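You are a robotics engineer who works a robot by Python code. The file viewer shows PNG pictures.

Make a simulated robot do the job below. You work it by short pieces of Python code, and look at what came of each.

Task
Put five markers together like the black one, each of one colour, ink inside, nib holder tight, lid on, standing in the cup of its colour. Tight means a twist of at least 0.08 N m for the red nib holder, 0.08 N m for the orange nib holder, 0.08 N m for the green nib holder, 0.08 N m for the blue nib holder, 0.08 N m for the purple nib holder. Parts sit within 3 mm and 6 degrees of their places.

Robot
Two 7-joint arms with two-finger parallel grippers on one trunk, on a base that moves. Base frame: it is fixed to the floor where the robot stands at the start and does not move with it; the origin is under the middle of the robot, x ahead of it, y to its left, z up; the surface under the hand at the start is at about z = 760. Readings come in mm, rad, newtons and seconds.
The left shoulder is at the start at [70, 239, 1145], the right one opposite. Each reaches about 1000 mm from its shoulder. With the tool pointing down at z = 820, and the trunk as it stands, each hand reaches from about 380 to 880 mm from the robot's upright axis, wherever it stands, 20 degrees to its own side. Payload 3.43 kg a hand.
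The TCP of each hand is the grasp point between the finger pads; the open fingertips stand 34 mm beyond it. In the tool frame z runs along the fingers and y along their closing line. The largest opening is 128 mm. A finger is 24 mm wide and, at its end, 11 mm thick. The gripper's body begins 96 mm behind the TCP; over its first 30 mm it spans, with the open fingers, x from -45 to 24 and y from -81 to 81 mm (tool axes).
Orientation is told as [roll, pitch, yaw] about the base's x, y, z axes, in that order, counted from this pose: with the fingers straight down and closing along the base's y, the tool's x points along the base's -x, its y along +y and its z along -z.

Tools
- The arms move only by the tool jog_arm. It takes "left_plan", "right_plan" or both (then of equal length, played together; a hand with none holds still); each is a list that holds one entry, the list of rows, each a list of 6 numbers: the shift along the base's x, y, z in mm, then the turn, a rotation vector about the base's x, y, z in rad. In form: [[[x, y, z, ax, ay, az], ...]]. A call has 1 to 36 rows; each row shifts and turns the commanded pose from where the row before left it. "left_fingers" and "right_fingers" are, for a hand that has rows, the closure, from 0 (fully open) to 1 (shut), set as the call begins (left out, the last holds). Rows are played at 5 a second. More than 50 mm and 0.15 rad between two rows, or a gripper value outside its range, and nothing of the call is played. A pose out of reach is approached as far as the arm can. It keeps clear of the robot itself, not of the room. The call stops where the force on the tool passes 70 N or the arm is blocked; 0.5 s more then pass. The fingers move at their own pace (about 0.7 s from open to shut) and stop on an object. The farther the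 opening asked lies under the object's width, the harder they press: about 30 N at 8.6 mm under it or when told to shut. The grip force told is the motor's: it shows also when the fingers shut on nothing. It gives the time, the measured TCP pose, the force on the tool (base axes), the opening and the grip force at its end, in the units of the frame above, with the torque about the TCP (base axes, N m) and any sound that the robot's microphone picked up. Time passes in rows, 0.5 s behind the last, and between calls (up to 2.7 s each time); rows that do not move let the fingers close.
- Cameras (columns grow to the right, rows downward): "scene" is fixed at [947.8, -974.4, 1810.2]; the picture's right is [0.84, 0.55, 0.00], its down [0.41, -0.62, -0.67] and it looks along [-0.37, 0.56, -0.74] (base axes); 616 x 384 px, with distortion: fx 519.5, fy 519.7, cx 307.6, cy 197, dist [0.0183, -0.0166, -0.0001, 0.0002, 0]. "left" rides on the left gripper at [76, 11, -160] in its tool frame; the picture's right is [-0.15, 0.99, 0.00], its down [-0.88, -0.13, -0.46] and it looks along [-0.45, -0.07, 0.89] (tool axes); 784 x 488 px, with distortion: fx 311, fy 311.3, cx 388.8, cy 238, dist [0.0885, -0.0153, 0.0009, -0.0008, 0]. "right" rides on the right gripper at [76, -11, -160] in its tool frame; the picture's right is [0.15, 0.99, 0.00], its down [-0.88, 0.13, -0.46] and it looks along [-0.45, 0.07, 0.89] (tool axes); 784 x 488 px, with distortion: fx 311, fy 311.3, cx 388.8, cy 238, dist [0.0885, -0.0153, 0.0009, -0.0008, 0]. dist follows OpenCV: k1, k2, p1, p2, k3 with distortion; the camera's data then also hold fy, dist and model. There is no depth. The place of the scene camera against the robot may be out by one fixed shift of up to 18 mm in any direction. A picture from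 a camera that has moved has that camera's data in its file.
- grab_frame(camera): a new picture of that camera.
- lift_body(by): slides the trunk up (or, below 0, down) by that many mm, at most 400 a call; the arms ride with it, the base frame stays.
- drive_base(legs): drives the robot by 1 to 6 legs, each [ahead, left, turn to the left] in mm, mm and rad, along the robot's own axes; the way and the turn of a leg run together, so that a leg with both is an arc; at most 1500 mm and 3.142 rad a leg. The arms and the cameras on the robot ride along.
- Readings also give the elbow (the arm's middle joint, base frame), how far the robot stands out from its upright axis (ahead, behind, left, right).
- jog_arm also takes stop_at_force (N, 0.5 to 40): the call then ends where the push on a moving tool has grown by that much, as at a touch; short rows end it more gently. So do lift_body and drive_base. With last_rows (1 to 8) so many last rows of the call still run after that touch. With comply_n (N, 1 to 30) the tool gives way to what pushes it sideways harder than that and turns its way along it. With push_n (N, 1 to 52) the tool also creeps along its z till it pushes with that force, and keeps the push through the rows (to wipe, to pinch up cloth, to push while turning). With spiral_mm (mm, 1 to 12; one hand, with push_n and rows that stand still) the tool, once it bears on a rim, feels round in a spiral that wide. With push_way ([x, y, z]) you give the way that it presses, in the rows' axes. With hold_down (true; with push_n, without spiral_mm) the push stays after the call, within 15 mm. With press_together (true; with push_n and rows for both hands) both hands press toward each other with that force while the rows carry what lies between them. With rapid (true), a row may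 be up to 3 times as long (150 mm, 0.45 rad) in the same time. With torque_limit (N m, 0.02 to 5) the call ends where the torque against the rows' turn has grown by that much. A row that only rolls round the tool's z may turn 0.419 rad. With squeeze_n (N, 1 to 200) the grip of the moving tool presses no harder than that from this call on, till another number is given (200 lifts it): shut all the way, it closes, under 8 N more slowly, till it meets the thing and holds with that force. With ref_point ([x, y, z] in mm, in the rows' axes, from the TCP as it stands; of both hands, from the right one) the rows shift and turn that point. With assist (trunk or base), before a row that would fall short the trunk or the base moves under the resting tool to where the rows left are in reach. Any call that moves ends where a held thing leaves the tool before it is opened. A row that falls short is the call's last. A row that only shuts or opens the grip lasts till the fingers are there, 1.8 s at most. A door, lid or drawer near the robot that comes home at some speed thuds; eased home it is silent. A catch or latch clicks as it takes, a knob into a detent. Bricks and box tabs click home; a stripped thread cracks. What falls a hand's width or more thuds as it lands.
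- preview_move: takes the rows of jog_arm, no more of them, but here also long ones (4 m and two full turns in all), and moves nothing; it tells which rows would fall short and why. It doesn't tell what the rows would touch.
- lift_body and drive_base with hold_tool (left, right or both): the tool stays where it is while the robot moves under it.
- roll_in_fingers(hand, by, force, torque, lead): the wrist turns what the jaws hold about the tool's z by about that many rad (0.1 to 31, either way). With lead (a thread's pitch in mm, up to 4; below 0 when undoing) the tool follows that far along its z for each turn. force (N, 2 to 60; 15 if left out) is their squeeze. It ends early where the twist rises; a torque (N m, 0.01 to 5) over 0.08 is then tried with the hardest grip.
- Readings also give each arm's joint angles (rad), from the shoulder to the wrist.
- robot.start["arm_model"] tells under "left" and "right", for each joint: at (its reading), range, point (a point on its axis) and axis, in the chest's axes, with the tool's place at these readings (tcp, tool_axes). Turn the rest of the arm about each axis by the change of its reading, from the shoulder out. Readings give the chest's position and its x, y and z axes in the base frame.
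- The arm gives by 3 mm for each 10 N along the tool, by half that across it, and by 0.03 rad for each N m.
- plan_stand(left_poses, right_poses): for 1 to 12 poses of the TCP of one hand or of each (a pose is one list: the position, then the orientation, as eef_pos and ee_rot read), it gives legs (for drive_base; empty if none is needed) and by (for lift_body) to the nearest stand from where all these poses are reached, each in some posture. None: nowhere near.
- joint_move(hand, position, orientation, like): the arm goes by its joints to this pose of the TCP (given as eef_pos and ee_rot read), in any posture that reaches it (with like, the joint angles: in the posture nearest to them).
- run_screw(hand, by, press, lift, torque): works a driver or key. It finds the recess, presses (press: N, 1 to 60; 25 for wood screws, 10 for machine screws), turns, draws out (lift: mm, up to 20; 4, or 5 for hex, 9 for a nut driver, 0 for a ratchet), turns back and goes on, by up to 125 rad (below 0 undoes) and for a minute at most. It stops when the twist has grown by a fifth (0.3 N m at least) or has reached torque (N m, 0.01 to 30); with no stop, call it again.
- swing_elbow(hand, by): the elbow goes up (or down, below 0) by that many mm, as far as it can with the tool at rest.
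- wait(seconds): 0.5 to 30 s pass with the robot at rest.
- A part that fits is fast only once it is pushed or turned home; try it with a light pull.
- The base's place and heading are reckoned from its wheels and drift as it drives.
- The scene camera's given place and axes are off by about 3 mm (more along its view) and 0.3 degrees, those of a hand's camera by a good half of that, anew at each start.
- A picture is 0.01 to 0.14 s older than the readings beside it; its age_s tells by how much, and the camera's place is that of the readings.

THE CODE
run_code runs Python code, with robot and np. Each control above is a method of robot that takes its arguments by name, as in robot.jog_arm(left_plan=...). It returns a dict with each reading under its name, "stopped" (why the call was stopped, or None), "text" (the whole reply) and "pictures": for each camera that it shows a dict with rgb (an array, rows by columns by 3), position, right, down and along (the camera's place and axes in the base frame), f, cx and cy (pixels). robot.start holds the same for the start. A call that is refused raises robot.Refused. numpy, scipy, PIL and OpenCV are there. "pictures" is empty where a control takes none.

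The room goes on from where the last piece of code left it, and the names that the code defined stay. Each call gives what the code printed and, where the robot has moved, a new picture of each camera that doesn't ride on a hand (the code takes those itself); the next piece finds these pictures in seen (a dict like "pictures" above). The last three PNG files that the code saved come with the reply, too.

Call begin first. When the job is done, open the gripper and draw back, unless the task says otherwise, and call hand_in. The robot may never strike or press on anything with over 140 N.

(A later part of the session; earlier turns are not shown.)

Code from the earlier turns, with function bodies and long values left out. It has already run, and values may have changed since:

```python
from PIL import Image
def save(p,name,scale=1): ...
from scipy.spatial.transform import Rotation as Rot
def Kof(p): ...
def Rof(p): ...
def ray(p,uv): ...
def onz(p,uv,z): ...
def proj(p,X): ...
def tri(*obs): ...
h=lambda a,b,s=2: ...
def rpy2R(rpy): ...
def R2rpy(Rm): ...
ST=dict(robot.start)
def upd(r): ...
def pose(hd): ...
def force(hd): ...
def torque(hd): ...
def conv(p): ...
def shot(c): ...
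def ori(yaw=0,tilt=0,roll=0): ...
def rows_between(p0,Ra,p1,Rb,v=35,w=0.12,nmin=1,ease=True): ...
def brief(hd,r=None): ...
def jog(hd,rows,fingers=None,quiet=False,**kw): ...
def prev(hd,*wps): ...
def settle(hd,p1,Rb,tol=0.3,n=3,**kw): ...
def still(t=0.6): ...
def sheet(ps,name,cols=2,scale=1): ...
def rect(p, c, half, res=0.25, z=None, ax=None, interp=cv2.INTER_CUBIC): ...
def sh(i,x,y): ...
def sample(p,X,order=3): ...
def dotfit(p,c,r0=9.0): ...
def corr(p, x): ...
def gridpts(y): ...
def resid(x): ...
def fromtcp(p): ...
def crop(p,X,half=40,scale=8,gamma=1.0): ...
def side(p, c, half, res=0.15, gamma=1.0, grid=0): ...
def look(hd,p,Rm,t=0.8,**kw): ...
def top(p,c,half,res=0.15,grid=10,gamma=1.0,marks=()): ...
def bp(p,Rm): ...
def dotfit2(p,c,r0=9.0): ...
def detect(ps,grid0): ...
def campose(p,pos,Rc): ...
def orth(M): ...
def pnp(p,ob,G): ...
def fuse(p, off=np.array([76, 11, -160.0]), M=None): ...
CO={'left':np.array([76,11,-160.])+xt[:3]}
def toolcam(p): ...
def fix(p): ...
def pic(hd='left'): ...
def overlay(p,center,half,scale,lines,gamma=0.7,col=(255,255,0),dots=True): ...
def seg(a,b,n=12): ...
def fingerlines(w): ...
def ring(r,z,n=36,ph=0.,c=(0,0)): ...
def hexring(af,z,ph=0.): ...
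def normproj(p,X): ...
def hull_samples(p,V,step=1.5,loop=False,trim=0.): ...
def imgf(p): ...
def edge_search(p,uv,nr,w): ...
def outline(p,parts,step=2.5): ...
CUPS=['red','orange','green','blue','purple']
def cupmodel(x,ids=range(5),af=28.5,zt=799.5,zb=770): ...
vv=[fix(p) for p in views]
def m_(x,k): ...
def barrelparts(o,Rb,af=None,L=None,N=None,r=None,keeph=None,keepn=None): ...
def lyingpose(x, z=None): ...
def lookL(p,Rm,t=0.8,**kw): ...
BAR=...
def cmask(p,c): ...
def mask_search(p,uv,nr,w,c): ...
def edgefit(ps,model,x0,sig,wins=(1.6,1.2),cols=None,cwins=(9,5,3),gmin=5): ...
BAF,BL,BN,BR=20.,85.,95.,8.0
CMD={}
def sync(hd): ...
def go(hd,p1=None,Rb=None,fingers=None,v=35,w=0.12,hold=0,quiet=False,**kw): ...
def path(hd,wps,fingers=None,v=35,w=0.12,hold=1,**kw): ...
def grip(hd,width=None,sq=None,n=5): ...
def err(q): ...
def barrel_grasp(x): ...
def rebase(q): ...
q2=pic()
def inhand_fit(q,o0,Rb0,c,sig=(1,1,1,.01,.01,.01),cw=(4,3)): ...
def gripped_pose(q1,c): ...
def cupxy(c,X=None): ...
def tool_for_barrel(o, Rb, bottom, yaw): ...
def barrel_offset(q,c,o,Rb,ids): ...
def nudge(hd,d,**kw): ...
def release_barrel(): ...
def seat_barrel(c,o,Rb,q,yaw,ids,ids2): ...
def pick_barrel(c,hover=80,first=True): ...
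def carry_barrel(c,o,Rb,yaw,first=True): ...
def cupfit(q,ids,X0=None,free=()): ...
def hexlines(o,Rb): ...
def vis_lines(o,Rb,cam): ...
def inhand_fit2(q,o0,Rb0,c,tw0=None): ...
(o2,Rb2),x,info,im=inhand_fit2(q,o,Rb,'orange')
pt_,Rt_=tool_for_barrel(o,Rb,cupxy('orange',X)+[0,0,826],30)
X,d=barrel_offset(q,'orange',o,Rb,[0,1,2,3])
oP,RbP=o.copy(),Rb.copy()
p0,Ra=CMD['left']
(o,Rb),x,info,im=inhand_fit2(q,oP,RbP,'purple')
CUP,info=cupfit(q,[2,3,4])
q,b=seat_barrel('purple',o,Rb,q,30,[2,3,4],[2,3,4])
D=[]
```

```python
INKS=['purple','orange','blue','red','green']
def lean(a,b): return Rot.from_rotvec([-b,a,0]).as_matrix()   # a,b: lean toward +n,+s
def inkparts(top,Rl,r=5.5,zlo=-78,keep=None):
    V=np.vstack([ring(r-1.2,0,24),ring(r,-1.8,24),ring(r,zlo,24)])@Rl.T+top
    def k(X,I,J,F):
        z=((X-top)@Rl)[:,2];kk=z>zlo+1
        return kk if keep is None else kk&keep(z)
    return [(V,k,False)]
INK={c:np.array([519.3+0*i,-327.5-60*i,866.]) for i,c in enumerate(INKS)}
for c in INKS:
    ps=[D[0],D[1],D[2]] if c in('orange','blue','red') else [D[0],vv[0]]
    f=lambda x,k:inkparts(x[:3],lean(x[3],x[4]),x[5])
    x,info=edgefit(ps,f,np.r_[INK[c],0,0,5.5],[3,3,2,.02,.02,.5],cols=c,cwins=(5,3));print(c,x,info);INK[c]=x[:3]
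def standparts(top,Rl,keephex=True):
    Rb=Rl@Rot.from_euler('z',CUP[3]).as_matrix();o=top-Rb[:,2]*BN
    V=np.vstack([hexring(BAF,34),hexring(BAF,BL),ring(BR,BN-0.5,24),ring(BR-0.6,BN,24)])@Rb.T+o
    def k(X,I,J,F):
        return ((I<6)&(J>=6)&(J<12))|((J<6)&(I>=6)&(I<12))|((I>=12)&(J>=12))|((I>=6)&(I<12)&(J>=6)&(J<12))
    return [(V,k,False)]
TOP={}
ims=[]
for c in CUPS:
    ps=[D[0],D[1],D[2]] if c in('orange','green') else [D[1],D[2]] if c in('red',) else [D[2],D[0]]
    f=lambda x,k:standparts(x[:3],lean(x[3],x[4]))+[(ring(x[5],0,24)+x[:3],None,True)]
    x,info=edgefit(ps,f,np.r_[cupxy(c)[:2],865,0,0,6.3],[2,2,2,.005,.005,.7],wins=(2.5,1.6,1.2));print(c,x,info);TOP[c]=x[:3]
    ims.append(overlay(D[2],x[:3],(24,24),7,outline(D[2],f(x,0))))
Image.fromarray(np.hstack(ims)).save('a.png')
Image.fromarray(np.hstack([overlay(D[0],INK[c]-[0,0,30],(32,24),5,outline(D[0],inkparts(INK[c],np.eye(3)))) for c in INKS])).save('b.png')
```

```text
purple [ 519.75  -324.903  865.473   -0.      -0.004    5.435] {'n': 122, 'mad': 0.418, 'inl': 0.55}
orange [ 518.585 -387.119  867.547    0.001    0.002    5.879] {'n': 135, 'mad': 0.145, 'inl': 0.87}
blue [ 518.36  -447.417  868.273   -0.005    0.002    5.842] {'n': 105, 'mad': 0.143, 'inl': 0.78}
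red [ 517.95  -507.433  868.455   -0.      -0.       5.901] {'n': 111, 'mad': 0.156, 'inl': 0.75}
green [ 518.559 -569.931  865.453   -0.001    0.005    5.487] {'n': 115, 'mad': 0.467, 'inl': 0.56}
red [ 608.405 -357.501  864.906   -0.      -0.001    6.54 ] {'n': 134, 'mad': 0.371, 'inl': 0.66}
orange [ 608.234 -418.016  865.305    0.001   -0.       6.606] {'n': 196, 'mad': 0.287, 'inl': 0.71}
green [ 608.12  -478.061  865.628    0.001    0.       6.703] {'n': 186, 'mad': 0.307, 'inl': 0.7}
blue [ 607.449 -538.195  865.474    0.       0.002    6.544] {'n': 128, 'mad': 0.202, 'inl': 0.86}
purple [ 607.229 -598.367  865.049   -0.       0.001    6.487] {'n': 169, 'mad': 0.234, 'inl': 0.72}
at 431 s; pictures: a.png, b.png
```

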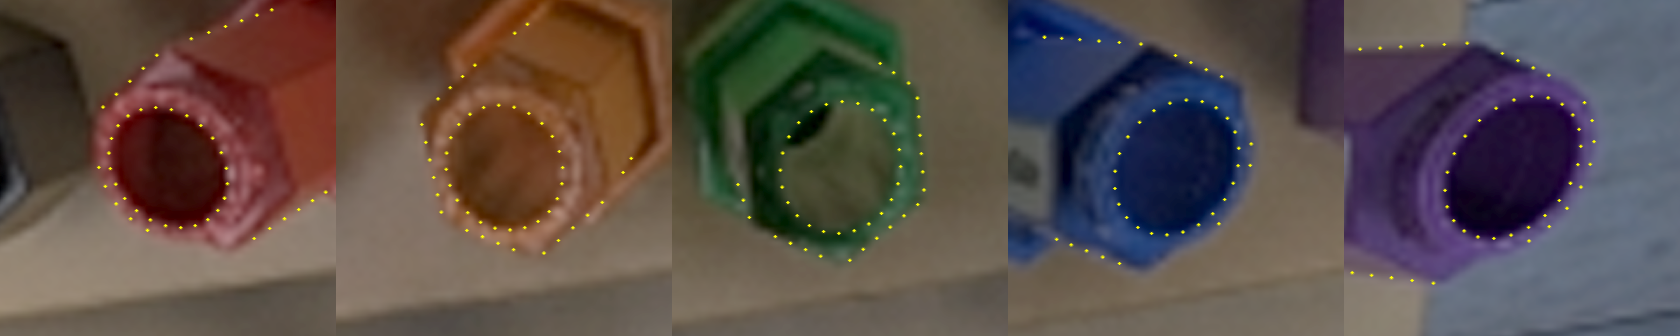

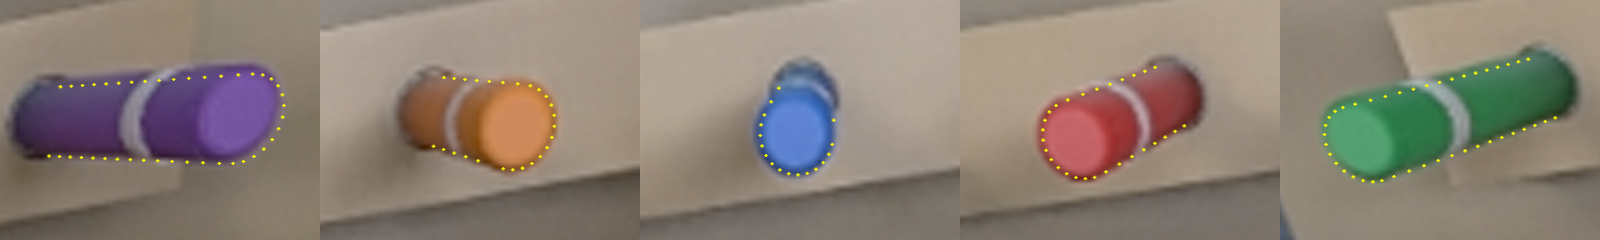

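```python
IR=5.9
INK={c:np.array([518.4+0.3*(2-i),-327.3-60*i,868.]) for i,c in enumerate(INKS)}
V0=ori(0,0)
def inkfit(q,c,top0,keep=None,cw=(5,3)):
    f=lambda x,k:inkparts(np.r_[x[:2],top0[2]],lean(x[2],x[3]),IR,keep=keep)
    x,info=edgefit(q,f,np.r_[top0[:2],0,0],[3,3,.006,.006],cols=c,cwins=cw)
    return np.r_[x[:2],top0[2]],lean(x[2],x[3]),info,overlay(q,top0-[0,0,25],(35,45),5,outline(q,f(x,0))),x
def pick_ink(c,depth=18):
    t0=INK[c];p0,Ra=CMD['left']
    path('left',[(np.r_[p0[:2],max(p0[2],975)],Ra),(np.r_[t0[:2],975],V0),(t0+[0,0,34+12],V0)],fingers=1-40/128);still();q=pic();err(q)
    t1,Rl,info,im1,x=inkfit(q,c,t0);print('hover',t1,np.degrees(x[2:]),info)
    assert info['inl']>0.7 and np.abs(t1-t0).max()<4
    rebase(q);r=go('left',t1+[0,0,34-depth],V0,v=8,hold=1,stop_at_force=5,quiet=True);assert not r['stopped'];still();q=pic()
    t2,Rl,info,im2,x=inkfit(q,c,t1);d=t2-q['tcp'];print('low',t2,d,np.degrees(x[2:]),info)
    if np.abs(d[:2]).max()>0.5: nudge('left',np.r_[0.8*d[:2],0],hold=1,quiet=True)
    grip('left',sq=15,n=8);brief('left');q=pic()
    t3,Rl,info,im3,x=inkfit(q,c,t2,keep=lambda z:(z>-2.5)|(z<-depth-25),cw=(3,));print('grip',t3-q['tcp'],np.degrees(x[2:]),info)
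    top=q['Rt'].T@(t3-q['tcp']);ax=q['Rt'].T@Rl[:,2]
    r=nudge('left',[0,0,45],v=5,stop_at_force=8,quiet=True);assert not r['stopped']
    nudge('left',[0,0,85],v=25,hold=1,quiet=True);still();q=pic();brief('left')
    return top,ax,q,[im1,im2,im3]
path('left',[([560,-450,985],ori(90,0)),([540,-480,985],V0)])
top_,ax_,q,ims=pick_ink('red');print(top_,ax_)
Image.fromarray(np.hstack(ims)).save('a.png')
Image.fromarray(crop(q,(389,200),(70,70),7,0.7)).save('b.png')
```

```text
fused-cmd [0.21 1.04 0.31] [-0.19  0.08  0.17]
hover [ 518.4   -507.423  868.   ] [0.017 0.039] {'n': 47, 'mad': 0.212, 'inl': 0.7}
Traceback (most recent call last):
  File "code46", line 24, in <module>
    top_,ax_,q,ims=pick_ink('red');print(top_,ax_)
                   ~~~~~~~~^^^^^^^
  File "code46", line 13, in pick_ink
    assert info['inl']>0.7 and np.abs(t1-t0).max()<4
           ^^^^^^^^^^^^^^^^^^^^^^^^^^^^^^^^^^^^^^^^^
AssertionError
at 442 s; pictures: scene
```

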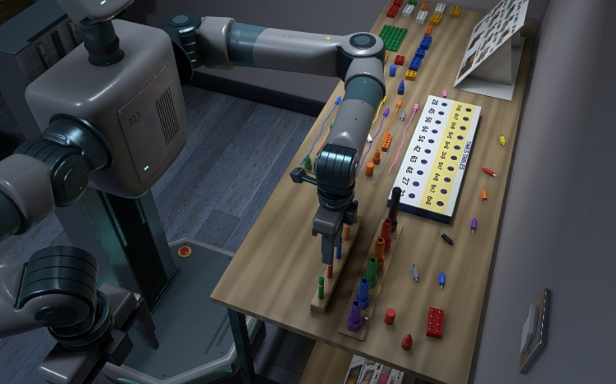

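```python
q=pic();t1,Rl,info,im1,x=inkfit(q,'red',INK['red']);print(t1,info,x)
Image.fromarray(np.hstack([overlay(q,INK['red']-[0,0,30],(30,35),10,outline(q,inkparts(t1,Rl,IR),1.5)),crop(q,INK['red']-[0,0,30],(30,35),10,0.7)])).save('a.png')
```

```text
[ 518.378 -507.425  868.   ] {'n': 47, 'mad': 0.181, 'inl': 0.7} [ 518.378 -507.425    0.       0.001]
at 442 s; pictures: a.png
```

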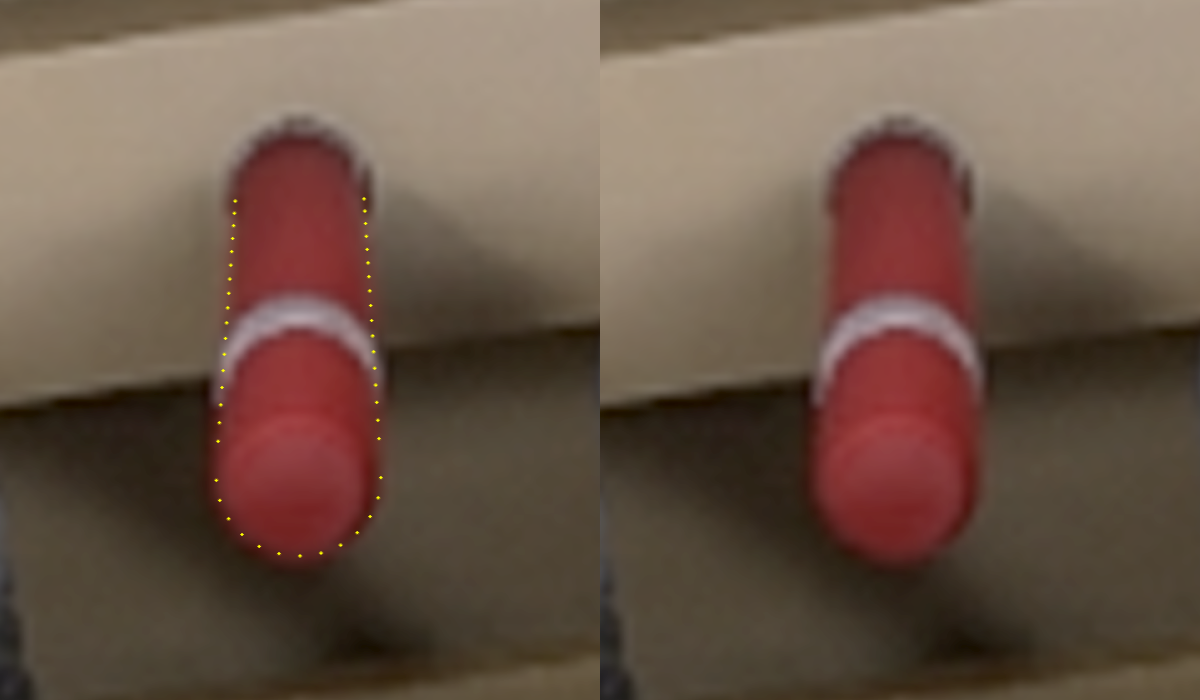

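```python
def arcpart(p,top,Rl,r,z,cosmin=0.35,n=36):
    V=ring(r,z,n)@Rl.T+top;c=top+Rl[:,2]*z
    v=p['position']-c;v-=Rl[:,2]*(v@Rl[:,2]);v/=np.linalg.norm(v)
    return (V,lambda X,I,J,F:((X-c)@v)/r>cosmin,True)
Image.fromarray(np.hstack([side(a,np.r_[INK[c][:2],825],(15,55),0.15,0.8,5) for a,c in ((q2,'orange'),(q2,'blue'),(D[0],'purple'),(D[0],'green'),(D[2],'orange'))])).save('a.png')
def f(x,k):
    p=ps[k];Rl=lean(x[3],x[4]);return inkparts(x[:3],Rl,x[5])+[arcpart(p,x[:3],Rl,x[5],x[6]),arcpart(p,x[:3],Rl,x[5],x[7])]
for c in ('red','blue','orange'):
    ps=[D[0],D[1],D[2],q]
    for z1 in (-22,):
        x,info=edgefit(ps,f,np.r_[INK[c],0,0,5.9,z1,z1-5],[1,1,1,.003,.003,.2,3,3],wins=(2,1.6,1.2));print(c,x,info)
```

```text
red [ 518.073 -507.383  868.536    0.       0.       5.929  -25.216  -25.815] {'n': 266, 'mad': 0.216, 'inl': 0.78}
blue [ 518.439 -447.428  868.318   -0.001    0.       5.858  -18.922  -25.973] {'n': 269, 'mad': 0.202, 'inl': 0.76}
orange [ 518.65  -387.307  868.43    -0.001    0.001    5.876  -19.346  -26.167] {'n': 323, 'mad': 0.192, 'inl': 0.86}
at 442 s; pictures: a.png
```

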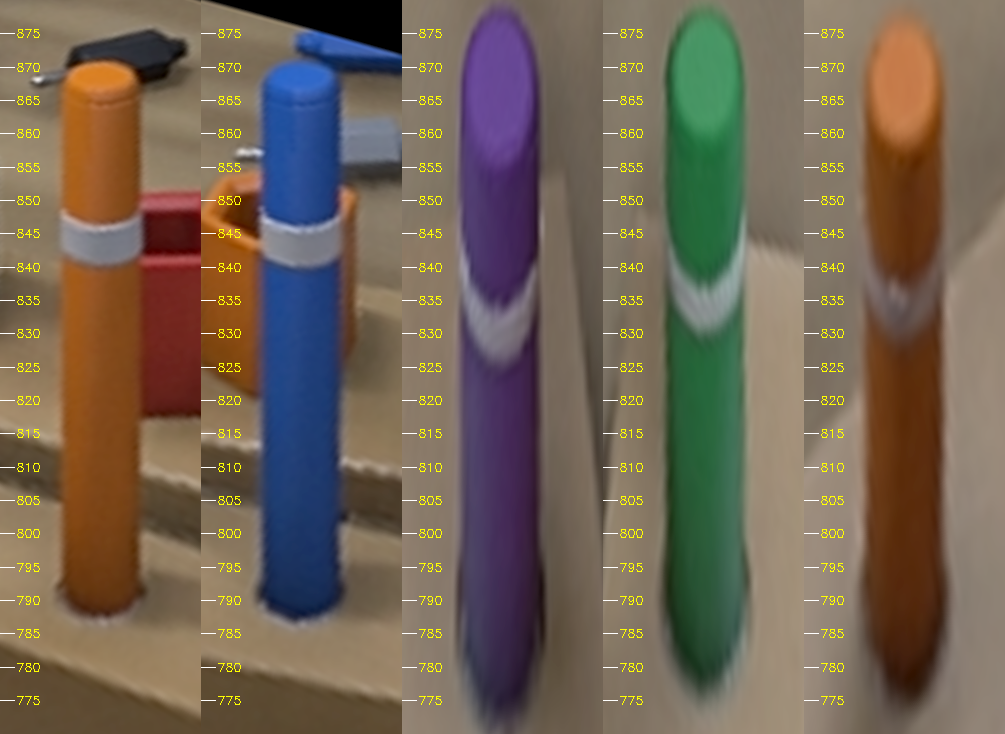

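```python
for c in INK: INK[c][2]=868.3
def inkfit(q,c,top0,keep=None,cw=(5,3)):
    def f(x,k):
        t=np.r_[x[:2],top0[2]];Rl=lean(x[2],x[3])
        return inkparts(t,Rl,IR,zlo=-74,keep=keep)+[arcpart(q,t,Rl,IR,-19.3,n=48),arcpart(q,t,Rl,IR,-26,n=48)]
    x,info=edgefit(q,f,np.r_[top0[:2],0,0],[3,3,.006,.006],cols=c,cwins=cw,wins=(1.3,1.1,1.0))
    return np.r_[x[:2],top0[2]],lean(x[2],x[3]),info,overlay(q,top0-[0,0,25],(25,35),7,outline(q,f(x,0))),x
def pick_ink(c,depth=17,approach=True):
    t0=INK[c];p0,Ra=CMD['left']
    if approach: path('left',[(np.r_[p0[:2],max(p0[2],975)],Ra),(np.r_[t0[:2],975],V0),(t0+[0,0,34+12],V0)],fingers=1-40/128)
    still();q=pic();err(q)
    t1,Rl,info,im1,x=inkfit(q,c,t0);print('hover',t1,np.degrees(x[2:]),info)
    assert info['inl']>0.6 and np.abs(t1-t0).max()<4
    rebase(q);r=go('left',t1+[0,0,34-depth],V0,v=8,hold=1,stop_at_force=5,quiet=True);assert not r['stopped'];still();q=pic()
    t2,Rl,info,im2,x=inkfit(q,c,t1);d=t2-q['tcp'];print('low',t2,d,np.degrees(x[2:]),info)
    if np.abs(d[:2]).max()>0.5: nudge('left',np.r_[0.8*d[:2],0],hold=1,quiet=True)
    grip('left',sq=15,n=8);brief('left');q=pic()
    t3,Rl,info,im3,x=inkfit(q,c,t2,keep=lambda z:(z>-2.5)|(z<-depth-25),cw=(3,));print('grip',t3-q['tcp'],np.degrees(x[2:]),info)
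    top=q['Rt'].T@(t3-q['tcp']);ax=q['Rt'].T@Rl[:,2]
    r=nudge('left',[0,0,45],v=5,stop_at_force=8,quiet=True);assert not r['stopped']
    nudge('left',[0,0,85],v=25,hold=1,quiet=True);still();q=pic();brief('left')
    return top,ax,q,[im1,im2,im3]
top_,ax_,q,ims=pick_ink('red',approach=False);print(top_,ax_)
Image.fromarray(np.hstack(ims)).save('a.png')
Image.fromarray(crop(q,(389,200),(70,70),7,0.7)).save('b.png')
```

```text
fused-cmd [0.22 1.09 0.36] [-0.19  0.09  0.17]
hover [ 518.444 -507.431  868.3  ] [-0.007  0.041] {'n': 81, 'mad': 0.174, 'inl': 0.9}
low [ 518.897 -507.084  868.3  ] [ -0.724   0.446 -16.991] [0.02  0.061] {'n': 104, 'mad': 0.15, 'inl': 0.91}
left t=448.7 p=[ 517.8 -506.3  884.1] rpy=[ 0.29 -0.11  0.06] F=[ 0.   0.2 -0.2] T=[ 0.02  -0.004 -0.02 ] w=11.1 gf=14.4
grip [  1.997  -0.21  -16.091] [0.009 0.016] {'n': 62, 'mad': 0.332, 'inl': 0.66}
left t=453.2 p=[ 518.4 -505.7 1014.4] rpy=[ 0.29 -0.11  0.06] F=[ 0.1  0.2 -0.9] T=[ 0.025 -0.026 -0.01 ] w=11.1 gf=14.4
[-1.968 -0.297 16.094] [-0.002  0.006 -1.   ]
at 453 s; pictures: scene, a.png, b.png
```

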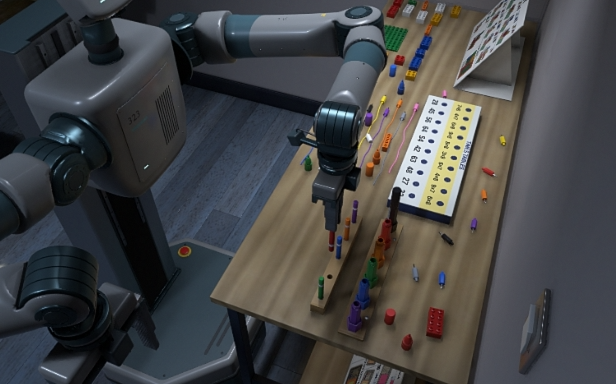

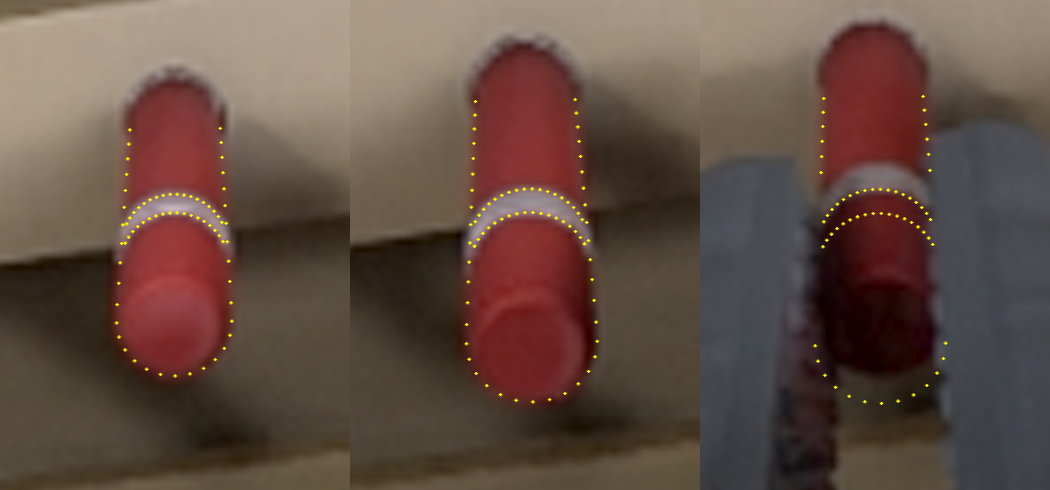

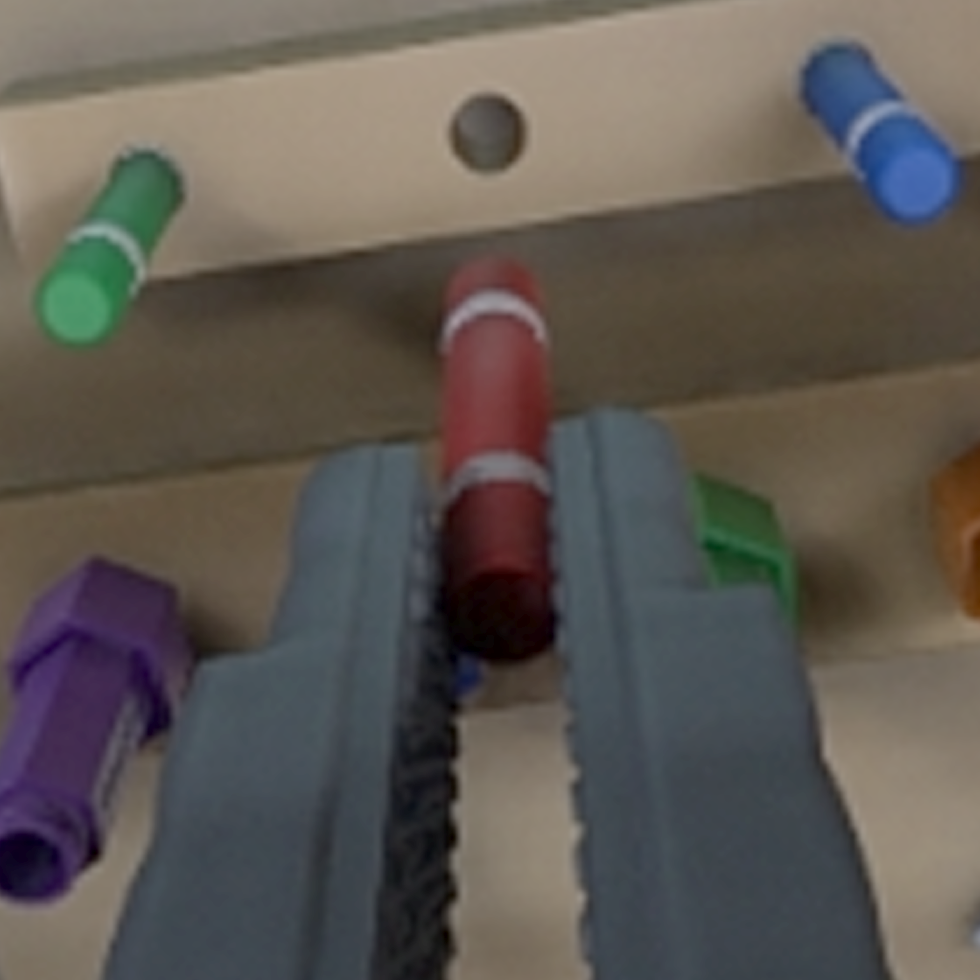

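```python
q_lift=q
path('left',[([450,-507,1014],V0),([450,-507,900],V0)])
r=go('left',[450,-507,865],V0,v=1.5,stop_at_force=2.5);zs=[]
for i in range(2):
    still();q=pic();zs.append(q['tcp'][2]);print(q['tcp'],q['tcp_read'],ST['left_mean force'])
Image.fromarray(crop(q,(389,190),(50,60),8,0.7)).save('b.png')
q_touch=q
nudge('left',[0,0,12],v=4,quiet=True)
path('left',[([450,-507,1014],V0)])
```

```text
left t=459.0 p=[ 451.7 -506.1  880.5] rpy=[ 0.29 -0.11  0.06] F=[-0.3  0.1  0.3] T=[-0.026 -0.025 -0.04 ] w=11.1 gf=14.7 STOPPED: stopped in row 16 (left hand): the force on the tool changed by as much as was asked; the commanded pose now lies on the row's line, as far along as the tool got {"left joints allow a turn about the tool's z of": [1.396, -4.363], 'stopped in row 16 (left hand)': "the force on the tool changed by as much as was asked; the commanded pose now lies on the row's line, as far along as the tool got"}
[ 450.801 -506.363  880.676] [ 451.534 -506.059  880.6  ] [0.03, -0.18, 0.25]
[ 450.801 -506.361  880.676] [ 451.534 -506.059  880.6  ] [-0.14, -0.11, -0.33]
at 463 s; pictures: scene, b.png
```

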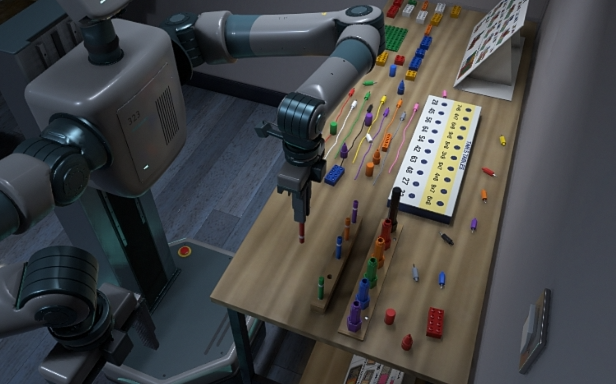

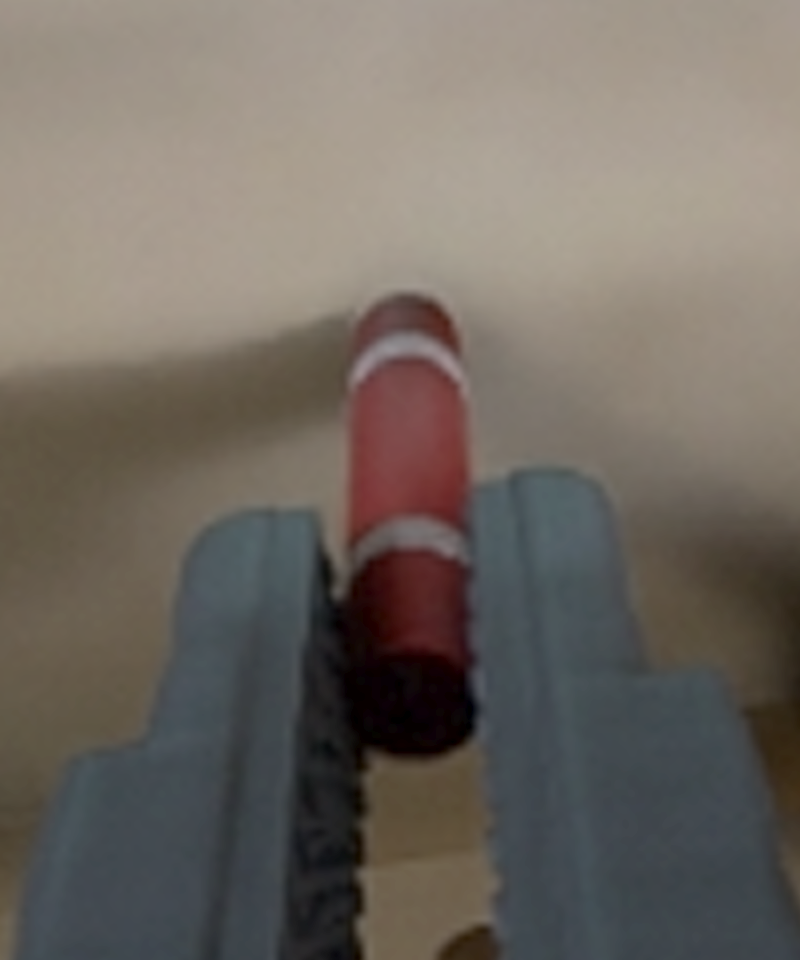

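```python
IL=104.
def ink_inhand(q,c,ztop,x0=(0,0,0,0)):
    pt=toolcam(q)
    def geo(x):
        t=np.array([x[0],x[1],ztop]);b=np.array([x[2],x[3],ztop+IL]);a=(t-b)/np.linalg.norm(t-b)
        e1=np.cross([0,1.,0],a);e1/=np.linalg.norm(e1);return t,b,np.c_[e1,np.cross(a,e1),a]
    def f(x,k):
        t,b,Rl=geo(np.r_[x[:2],x[:2]+x[2:]])
        V=np.vstack([ring(IR-1.2,0,24),ring(IR,-1.8,24),ring(IR,-IL+1.8,24),ring(IR-1.2,-IL,24)])@Rl.T+t
        def kp(X,I,J,F):
            z=((X-t)@Rl)[:,2];return (z<-45)|((z>-2.5)&(((X-t)[:,0])<-3))
        return [(V,kp,False)]+[arcpart(pt,t,Rl,IR,z,n=48) for z in(-19.3,-26,-IL+26,-IL+19.3)]
    best=None
    for dx in (-1.5,-.75,0,.75,1.5):
        x,info=edgefit(pt,f,np.array(x0)+[dx,0,0,0],[3,1,1,1],wins=(1.3,1.1,1.0))
        sc=info['n']*info['inl']
        if best is None or sc>best[0]: best=(sc,x,info)
    sc,x,info=best;t,b,Rl=geo(np.r_[x[:2],x[:2]+x[2:]])
    return t,b,info,overlay(pt,(389,195),(20,40),8,outline(pt,f(x,0)))
def mouthfit(q,c,t0=None,occl=None):
    t0=TOP[c] if t0 is None else t0
    def f(x,k):
        t=np.r_[x[:2],865.3];Rl=lean(x[2],x[3])
        return standparts(t,Rl)+[(ring(6.55,0,36)@Rl.T+t,None,True)]
    best=None
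    for dx in (-2,-1,0,1,2):
        x,info=edgefit(q,f,np.r_[t0[:2]+[dx,0],0,0],[3,3,.005,.005],cols=c if dx==0 else None,cwins=(5,3),wins=(1.8,1.3,1.0),gmin=3)
        sc=info['n']*info['inl']
        if best is None or sc>best[0]: best=(sc,x,info)
    sc,x,info=best
    return np.r_[x[:2],865.3],x,info,overlay(q,np.r_[x[:2],850],(25,40),8,outline(q,f(x,0)))
t_,b_,info,im0=ink_inhand(q_touch,'red',16.3);print(t_,b_,info)
tgt=TOP['red']+[0,0,120+55]
path('left',[([540,-420,1045],V0),(tgt,V0)]);still();q=pic();err(q)
t_,b_,info,im1=ink_inhand(q,'red',16.3);print(t_,b_,info)
m,x,info,im2=mouthfit(q,'red');print(m,np.degrees(x[2:]),info,'end-mouth',q['tcp']+q['Rt']@b_-m)
Image.fromarray(np.hstack([im0,im1,im2])).save('a.png')
```

```text
[ 0.452  0.022 16.3  ] [  0.334  -0.198 120.3  ] {'n': 129, 'mad': 0.145, 'inl': 0.92}
  fused-cmd [ 0.55  1.26 -0.44] [ 0.1   0.27 -0.45]
[ 0.418  0.04  16.3  ] [  0.331  -0.104 120.3  ] {'n': 130, 'mad': 0.147, 'inl': 0.91}
[ 608.705 -356.672  865.3  ] [0.007 0.032] {'n': 54, 'mad': 0.18, 'inl': 0.87} end-mouth [-0.642  0.539 53.867]
at 466 s; pictures: scene, a.png
```

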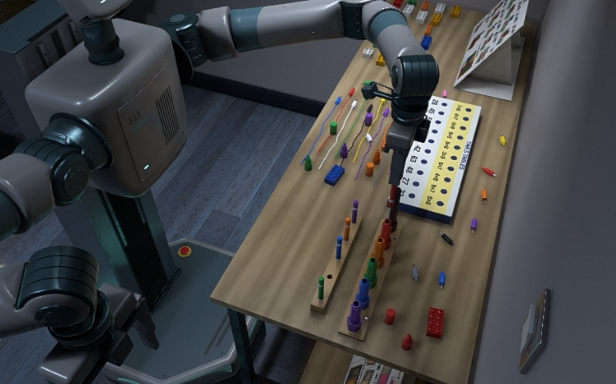

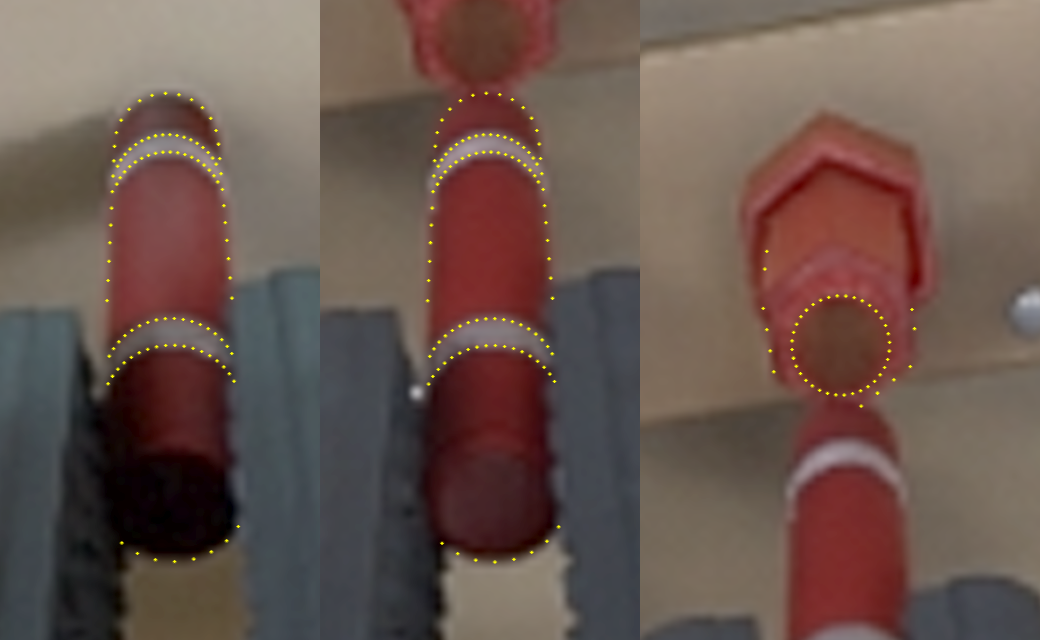

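```python
def visible_ids(q,c,hide=()):
    ids=[]
    for i,cc_ in enumerate(CUPS):
        uv=proj(q,cupxy(cc_)+[0,0,780])[0]
        if 40<uv[0]<744 and 15<uv[1]<186-0.13*(uv[0]-389)*0 or (abs(uv[0]-389)>90 and 15<uv[1]<230 and 40<uv[0]<744): ids.append(i)
    return ids
def cupfit2(q,ids=None):
    ids=list(range(5)) if ids is None else ids
    def f(x,k):
        ms=cupmodel(x,ids,28.5,800,770)
        return [(V,(lambda X,I,J,F:(I>=6)|(J>=6)),False) for i,(V,_,_) in zip(ids,ms)]
    x,info=edgefit(q,f,CUP,[4,4,.7,.002],cols=[CUPS[i] for i in ids],cwins=(6,3))
    return x,info,outline(q,f(x,0))
offs={c:[] for c in CUPS}
for p in D+[q]:
    X,info,_=cupfit2(p);print(X,info)
    for c in CUPS:
        uv=proj(p,TOP[c])[0]
        m,x,inf,_=mouthfit(p,c,np.r_[cupxy(c,X)[:2],865.3])
        if inf['inl']>0.8 and inf['n']>50: offs[c].append(m[:2]-cupxy(c,X)[:2])
for c in CUPS: print(c,np.array(offs[c]).round(2).tolist())
```

```text
[ 607.848 -478.127    0.778   -0.005] {'n': 149, 'mad': 0.154, 'inl': 0.92}
[ 607.864 -476.908    0.394   -0.006] {'n': 122, 'mad': 0.279, 'inl': 0.8}
[ 608.374 -477.835    0.438   -0.007] {'n': 152, 'mad': 0.285, 'inl': 0.81}
[ 608.104 -476.429    0.727   -0.006] {'n': 117, 'mad': 0.126, 'inl': 0.97}
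red [[-0.28, 0.06], [-0.15, -0.23]]
orange [[0.17, 0.05], [-0.19, -0.45], [-0.16, -0.58]]
green [[0.13, -0.14], [-0.17, -0.31], [0.09, -0.34]]
blue [[-0.09, -0.18], [-0.55, -0.33], [-0.09, -0.36]]
purple [[-0.31, -0.35]]
at 466 s; pictures: none, as the robot has not moved
```

```python
TOFF={c:np.r_[np.mean(offs[c],0)*0.8,0] for c in CUPS}
def mouth(q,c):
    X,info,_=cupfit2(q);assert info['inl']>0.7,info
    return cupxy(c,X)+TOFF[c]+[0,0,864.8],info
def servo(c,pt_tool,heights,gain=0.8,Rw=None):
    for hgt in heights:
        q=pic();m,info=mouth(q,c);d=q['tcp']+q['Rt']@pt_tool-m
        print('  off',d.round(2),info)
        assert np.abs(d[:2]).max()<5
        r=nudge('left',[-gain*d[0],-gain*d[1],hgt-d[2]],v=12,hold=1,quiet=True);still()
    q=pic();m,info=mouth(q,c);d=q['tcp']+q['Rt']@pt_tool-m;print('  off',d.round(2),info)
    return d,q
d,q=servo('red',b_,[20,6])
Image.fromarray(crop(q,(389,170),(30,40),10,0.7)).save('a.png')
nudge('left',[-0.7*d[0],-0.7*d[1],0],hold=1,quiet=True)
r=nudge('left',[0,0,-d[2]-14],v=1.5,stop_at_force=3);q=pic();print(q['tcp']+q['Rt']@b_)
Image.fromarray(crop(q,(389,170),(30,40),10,0.7)).save('b.png')
```

```text
off [-0.59  0.38 53.66] {'n': 117, 'mad': 0.122, 'inl': 0.97}
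  off [-0.16 -1.19 21.04] {'n': 134, 'mad': 0.142, 'inl': 0.94}
  off [ 0.04 -0.16  4.62] {'n': 135, 'mad': 0.124, 'inl': 0.94}
left t=472.8 p=[ 608.7 -357.1  972.5] rpy=[ 0.11  0.34 -0.46] F=[-0.4  0.3  0.7] T=[-0.01   0.002  0.02 ] w=11.1 gf=14.3 {"left joints allow a turn about the tool's z of": [0.873, -5.061]}
[ 607.41  -357.558  852.498]
at 473 s; pictures: scene, a.png, b.png
```

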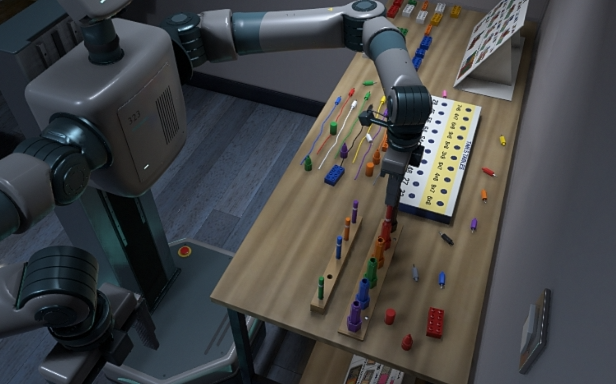

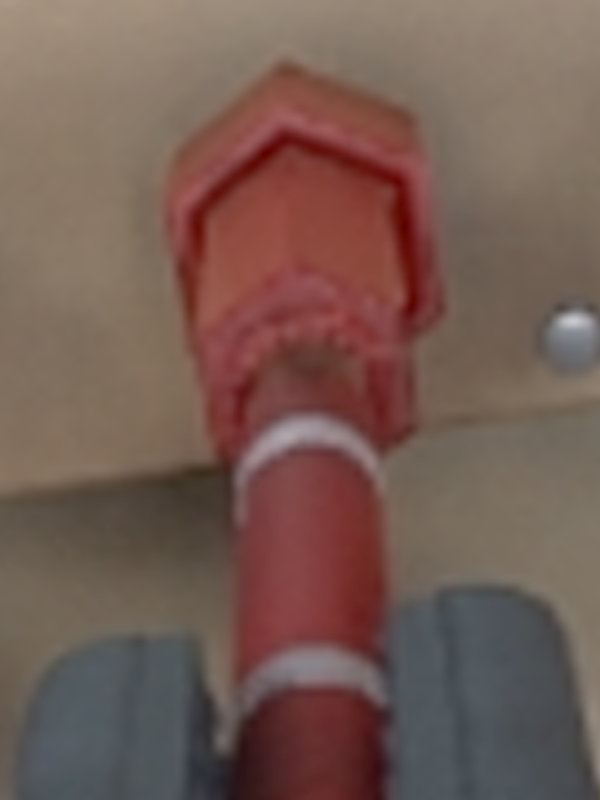

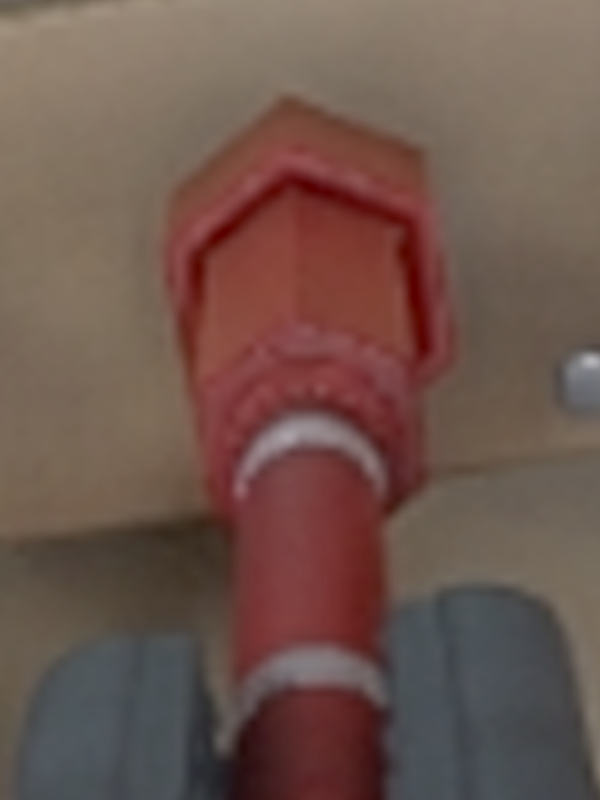

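```python
def finish_ink(q):
    r=nudge('left',[0,0,902.5-q['tcp'][2]],v=4,stop_at_force=4);assert not r['stopped']
    r=grip('left',30,n=5);print([l for l in r['text'].split('\n') if 'sound' in l or 'heard' in l])
    q=pic()
    nudge('left',[0,0,75],v=25,quiet=True,fingers=1-40/128)
    return q
q=finish_ink(q)
Image.fromarray(crop(q,(389,190),(50,60),8,0.7)).save('a.png')
def pick_ink(c,depth=16):
    t0=INK[c];p0,Ra=CMD['left']
    path('left',[(np.r_[p0[:2],max(p0[2],975)],Ra),(np.r_[t0[:2],975],V0),(t0+[0,0,34+12],V0)],fingers=1-40/128)
    still();q=pic();err(q)
    t1,Rl,info,im1,x=inkfit(q,c,t0);print('hover',t1,np.degrees(x[2:]),info)
    assert info['inl']>0.6 and np.abs(t1-t0).max()<4
    rebase(q);r=go('left',t1+[0,0,34-depth],V0,v=8,hold=1,stop_at_force=5,quiet=True);assert not r['stopped'];still();q=pic();z1=q['tcp'][2]
    t2,Rl,info,im2,x=inkfit(q,c,t1);d=t2-q['tcp'];print('low',t2,d,np.degrees(x[2:]),info)
    if np.abs(d[:2]).max()>0.6 and info['inl']>0.8: nudge('left',np.r_[0.6*d[:2],0],hold=1,quiet=True)
    grip('left',sq=15,n=8);brief('left');q=pic();zt=0.5*(z1+q['tcp'][2])-868.3
    assert 10<ST['left_grip_width']<12.5
    r=nudge('left',[0,0,45],v=5,stop_at_force=8,quiet=True);assert not r['stopped']
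    nudge('left',[0,0,85],v=25,hold=1,quiet=True);still();q=pic()
    t_,b_,info,im=ink_inhand(q,c,zt);print('inhand',t_,b_,info)
    assert info['inl']>0.75
    return b_,im
def put_ink(c,b_):
    tgt=TOP[c]+[0,0,b_[2]+40]
    path('left',[(np.r_[CMD['left'][0][:2],1035],V0),(np.r_[tgt[:2],1035],V0),(tgt,V0)]);still()
    d,q=servo(c,b_,[20,6])
    nudge('left',[-0.7*d[0],-0.7*d[1],0],hold=1,quiet=True)
    r=nudge('left',[0,0,-d[2]-14],v=1.5,stop_at_force=3);q=pic()
    Image.fromarray(crop(q,(389,170),(30,40),10,0.7)).save('c.png')
    assert not r['stopped']
    return finish_ink(q)
b_,im=pick_ink('orange')
q=put_ink('orange',b_)
Image.fromarray(np.hstack([im,crop(q,(389,190),(60,40),8,0.7)])).save('b.png')
```

```text
left t=477.4 p=[ 610.3 -357.5  901.6] rpy=[ 0.11  0.34 -0.46] F=[-0.3 -0.1  0. ] T=[-0.012 -0.008 -0.02 ] w=11.1 gf=14.7 {"left joints allow a turn about the tool's z of": [0.873, -4.887]}
[]
  fused-cmd [-0.2   1.09  0.29] [-0.15 -0.04 -0.36]
hover [ 518.951 -386.541  868.3  ] [0.014 0.025] {'n': 81, 'mad': 0.177, 'inl': 0.86}
low [ 519.116 -386.71   868.3  ] [ -0.412   0.916 -17.98 ] [-0.05   0.083] {'n': 102, 'mad': 0.234, 'inl': 0.85}
left t=488.6 p=[ 520.4 -387.5  886. ] rpy=[0.06 0.34 0.06] F=[-0.6  0.6 -0.1] T=[-0.014 -0.018  0.   ] w=10.9 gf=12.5
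inhand [-0.41   0.033 18.029] [ -0.827   0.194 122.029] {'n': 129, 'mad': 0.16, 'inl': 0.93}
  off [ 1.02 -2.76 39.02] {'n': 117, 'mad': 0.181, 'inl': 0.99}
  off [ 0.8   1.1  20.23] {'n': 125, 'mad': 0.167, 'inl': 0.97}
  off [-0.73 -0.16  5.51] {'n': 124, 'mad': 0.179, 'inl': 0.93}
left t=502.4 p=[ 608.  -417.7  972.7] rpy=[0.   0.11 0.11] F=[ 0.4  0.6 -0.6] T=[ 0.018 -0.014  0.02 ] w=10.9 gf=12.7 {"left joints allow a turn about the tool's z of": [1.047, -5.061]}
left t=506.6 p=[ 607.4 -417.1  903.2] rpy=[0.06 0.11 0.11] F=[-0.4  0.1 -0.5] T=[-0.029  0.006  0.   ] w=10.9 gf=13.3 {"left joints allow a turn about the tool's z of": [1.047, -4.887]}
[]
at 509 s; pictures: scene, a.png, c.png, b.png
```

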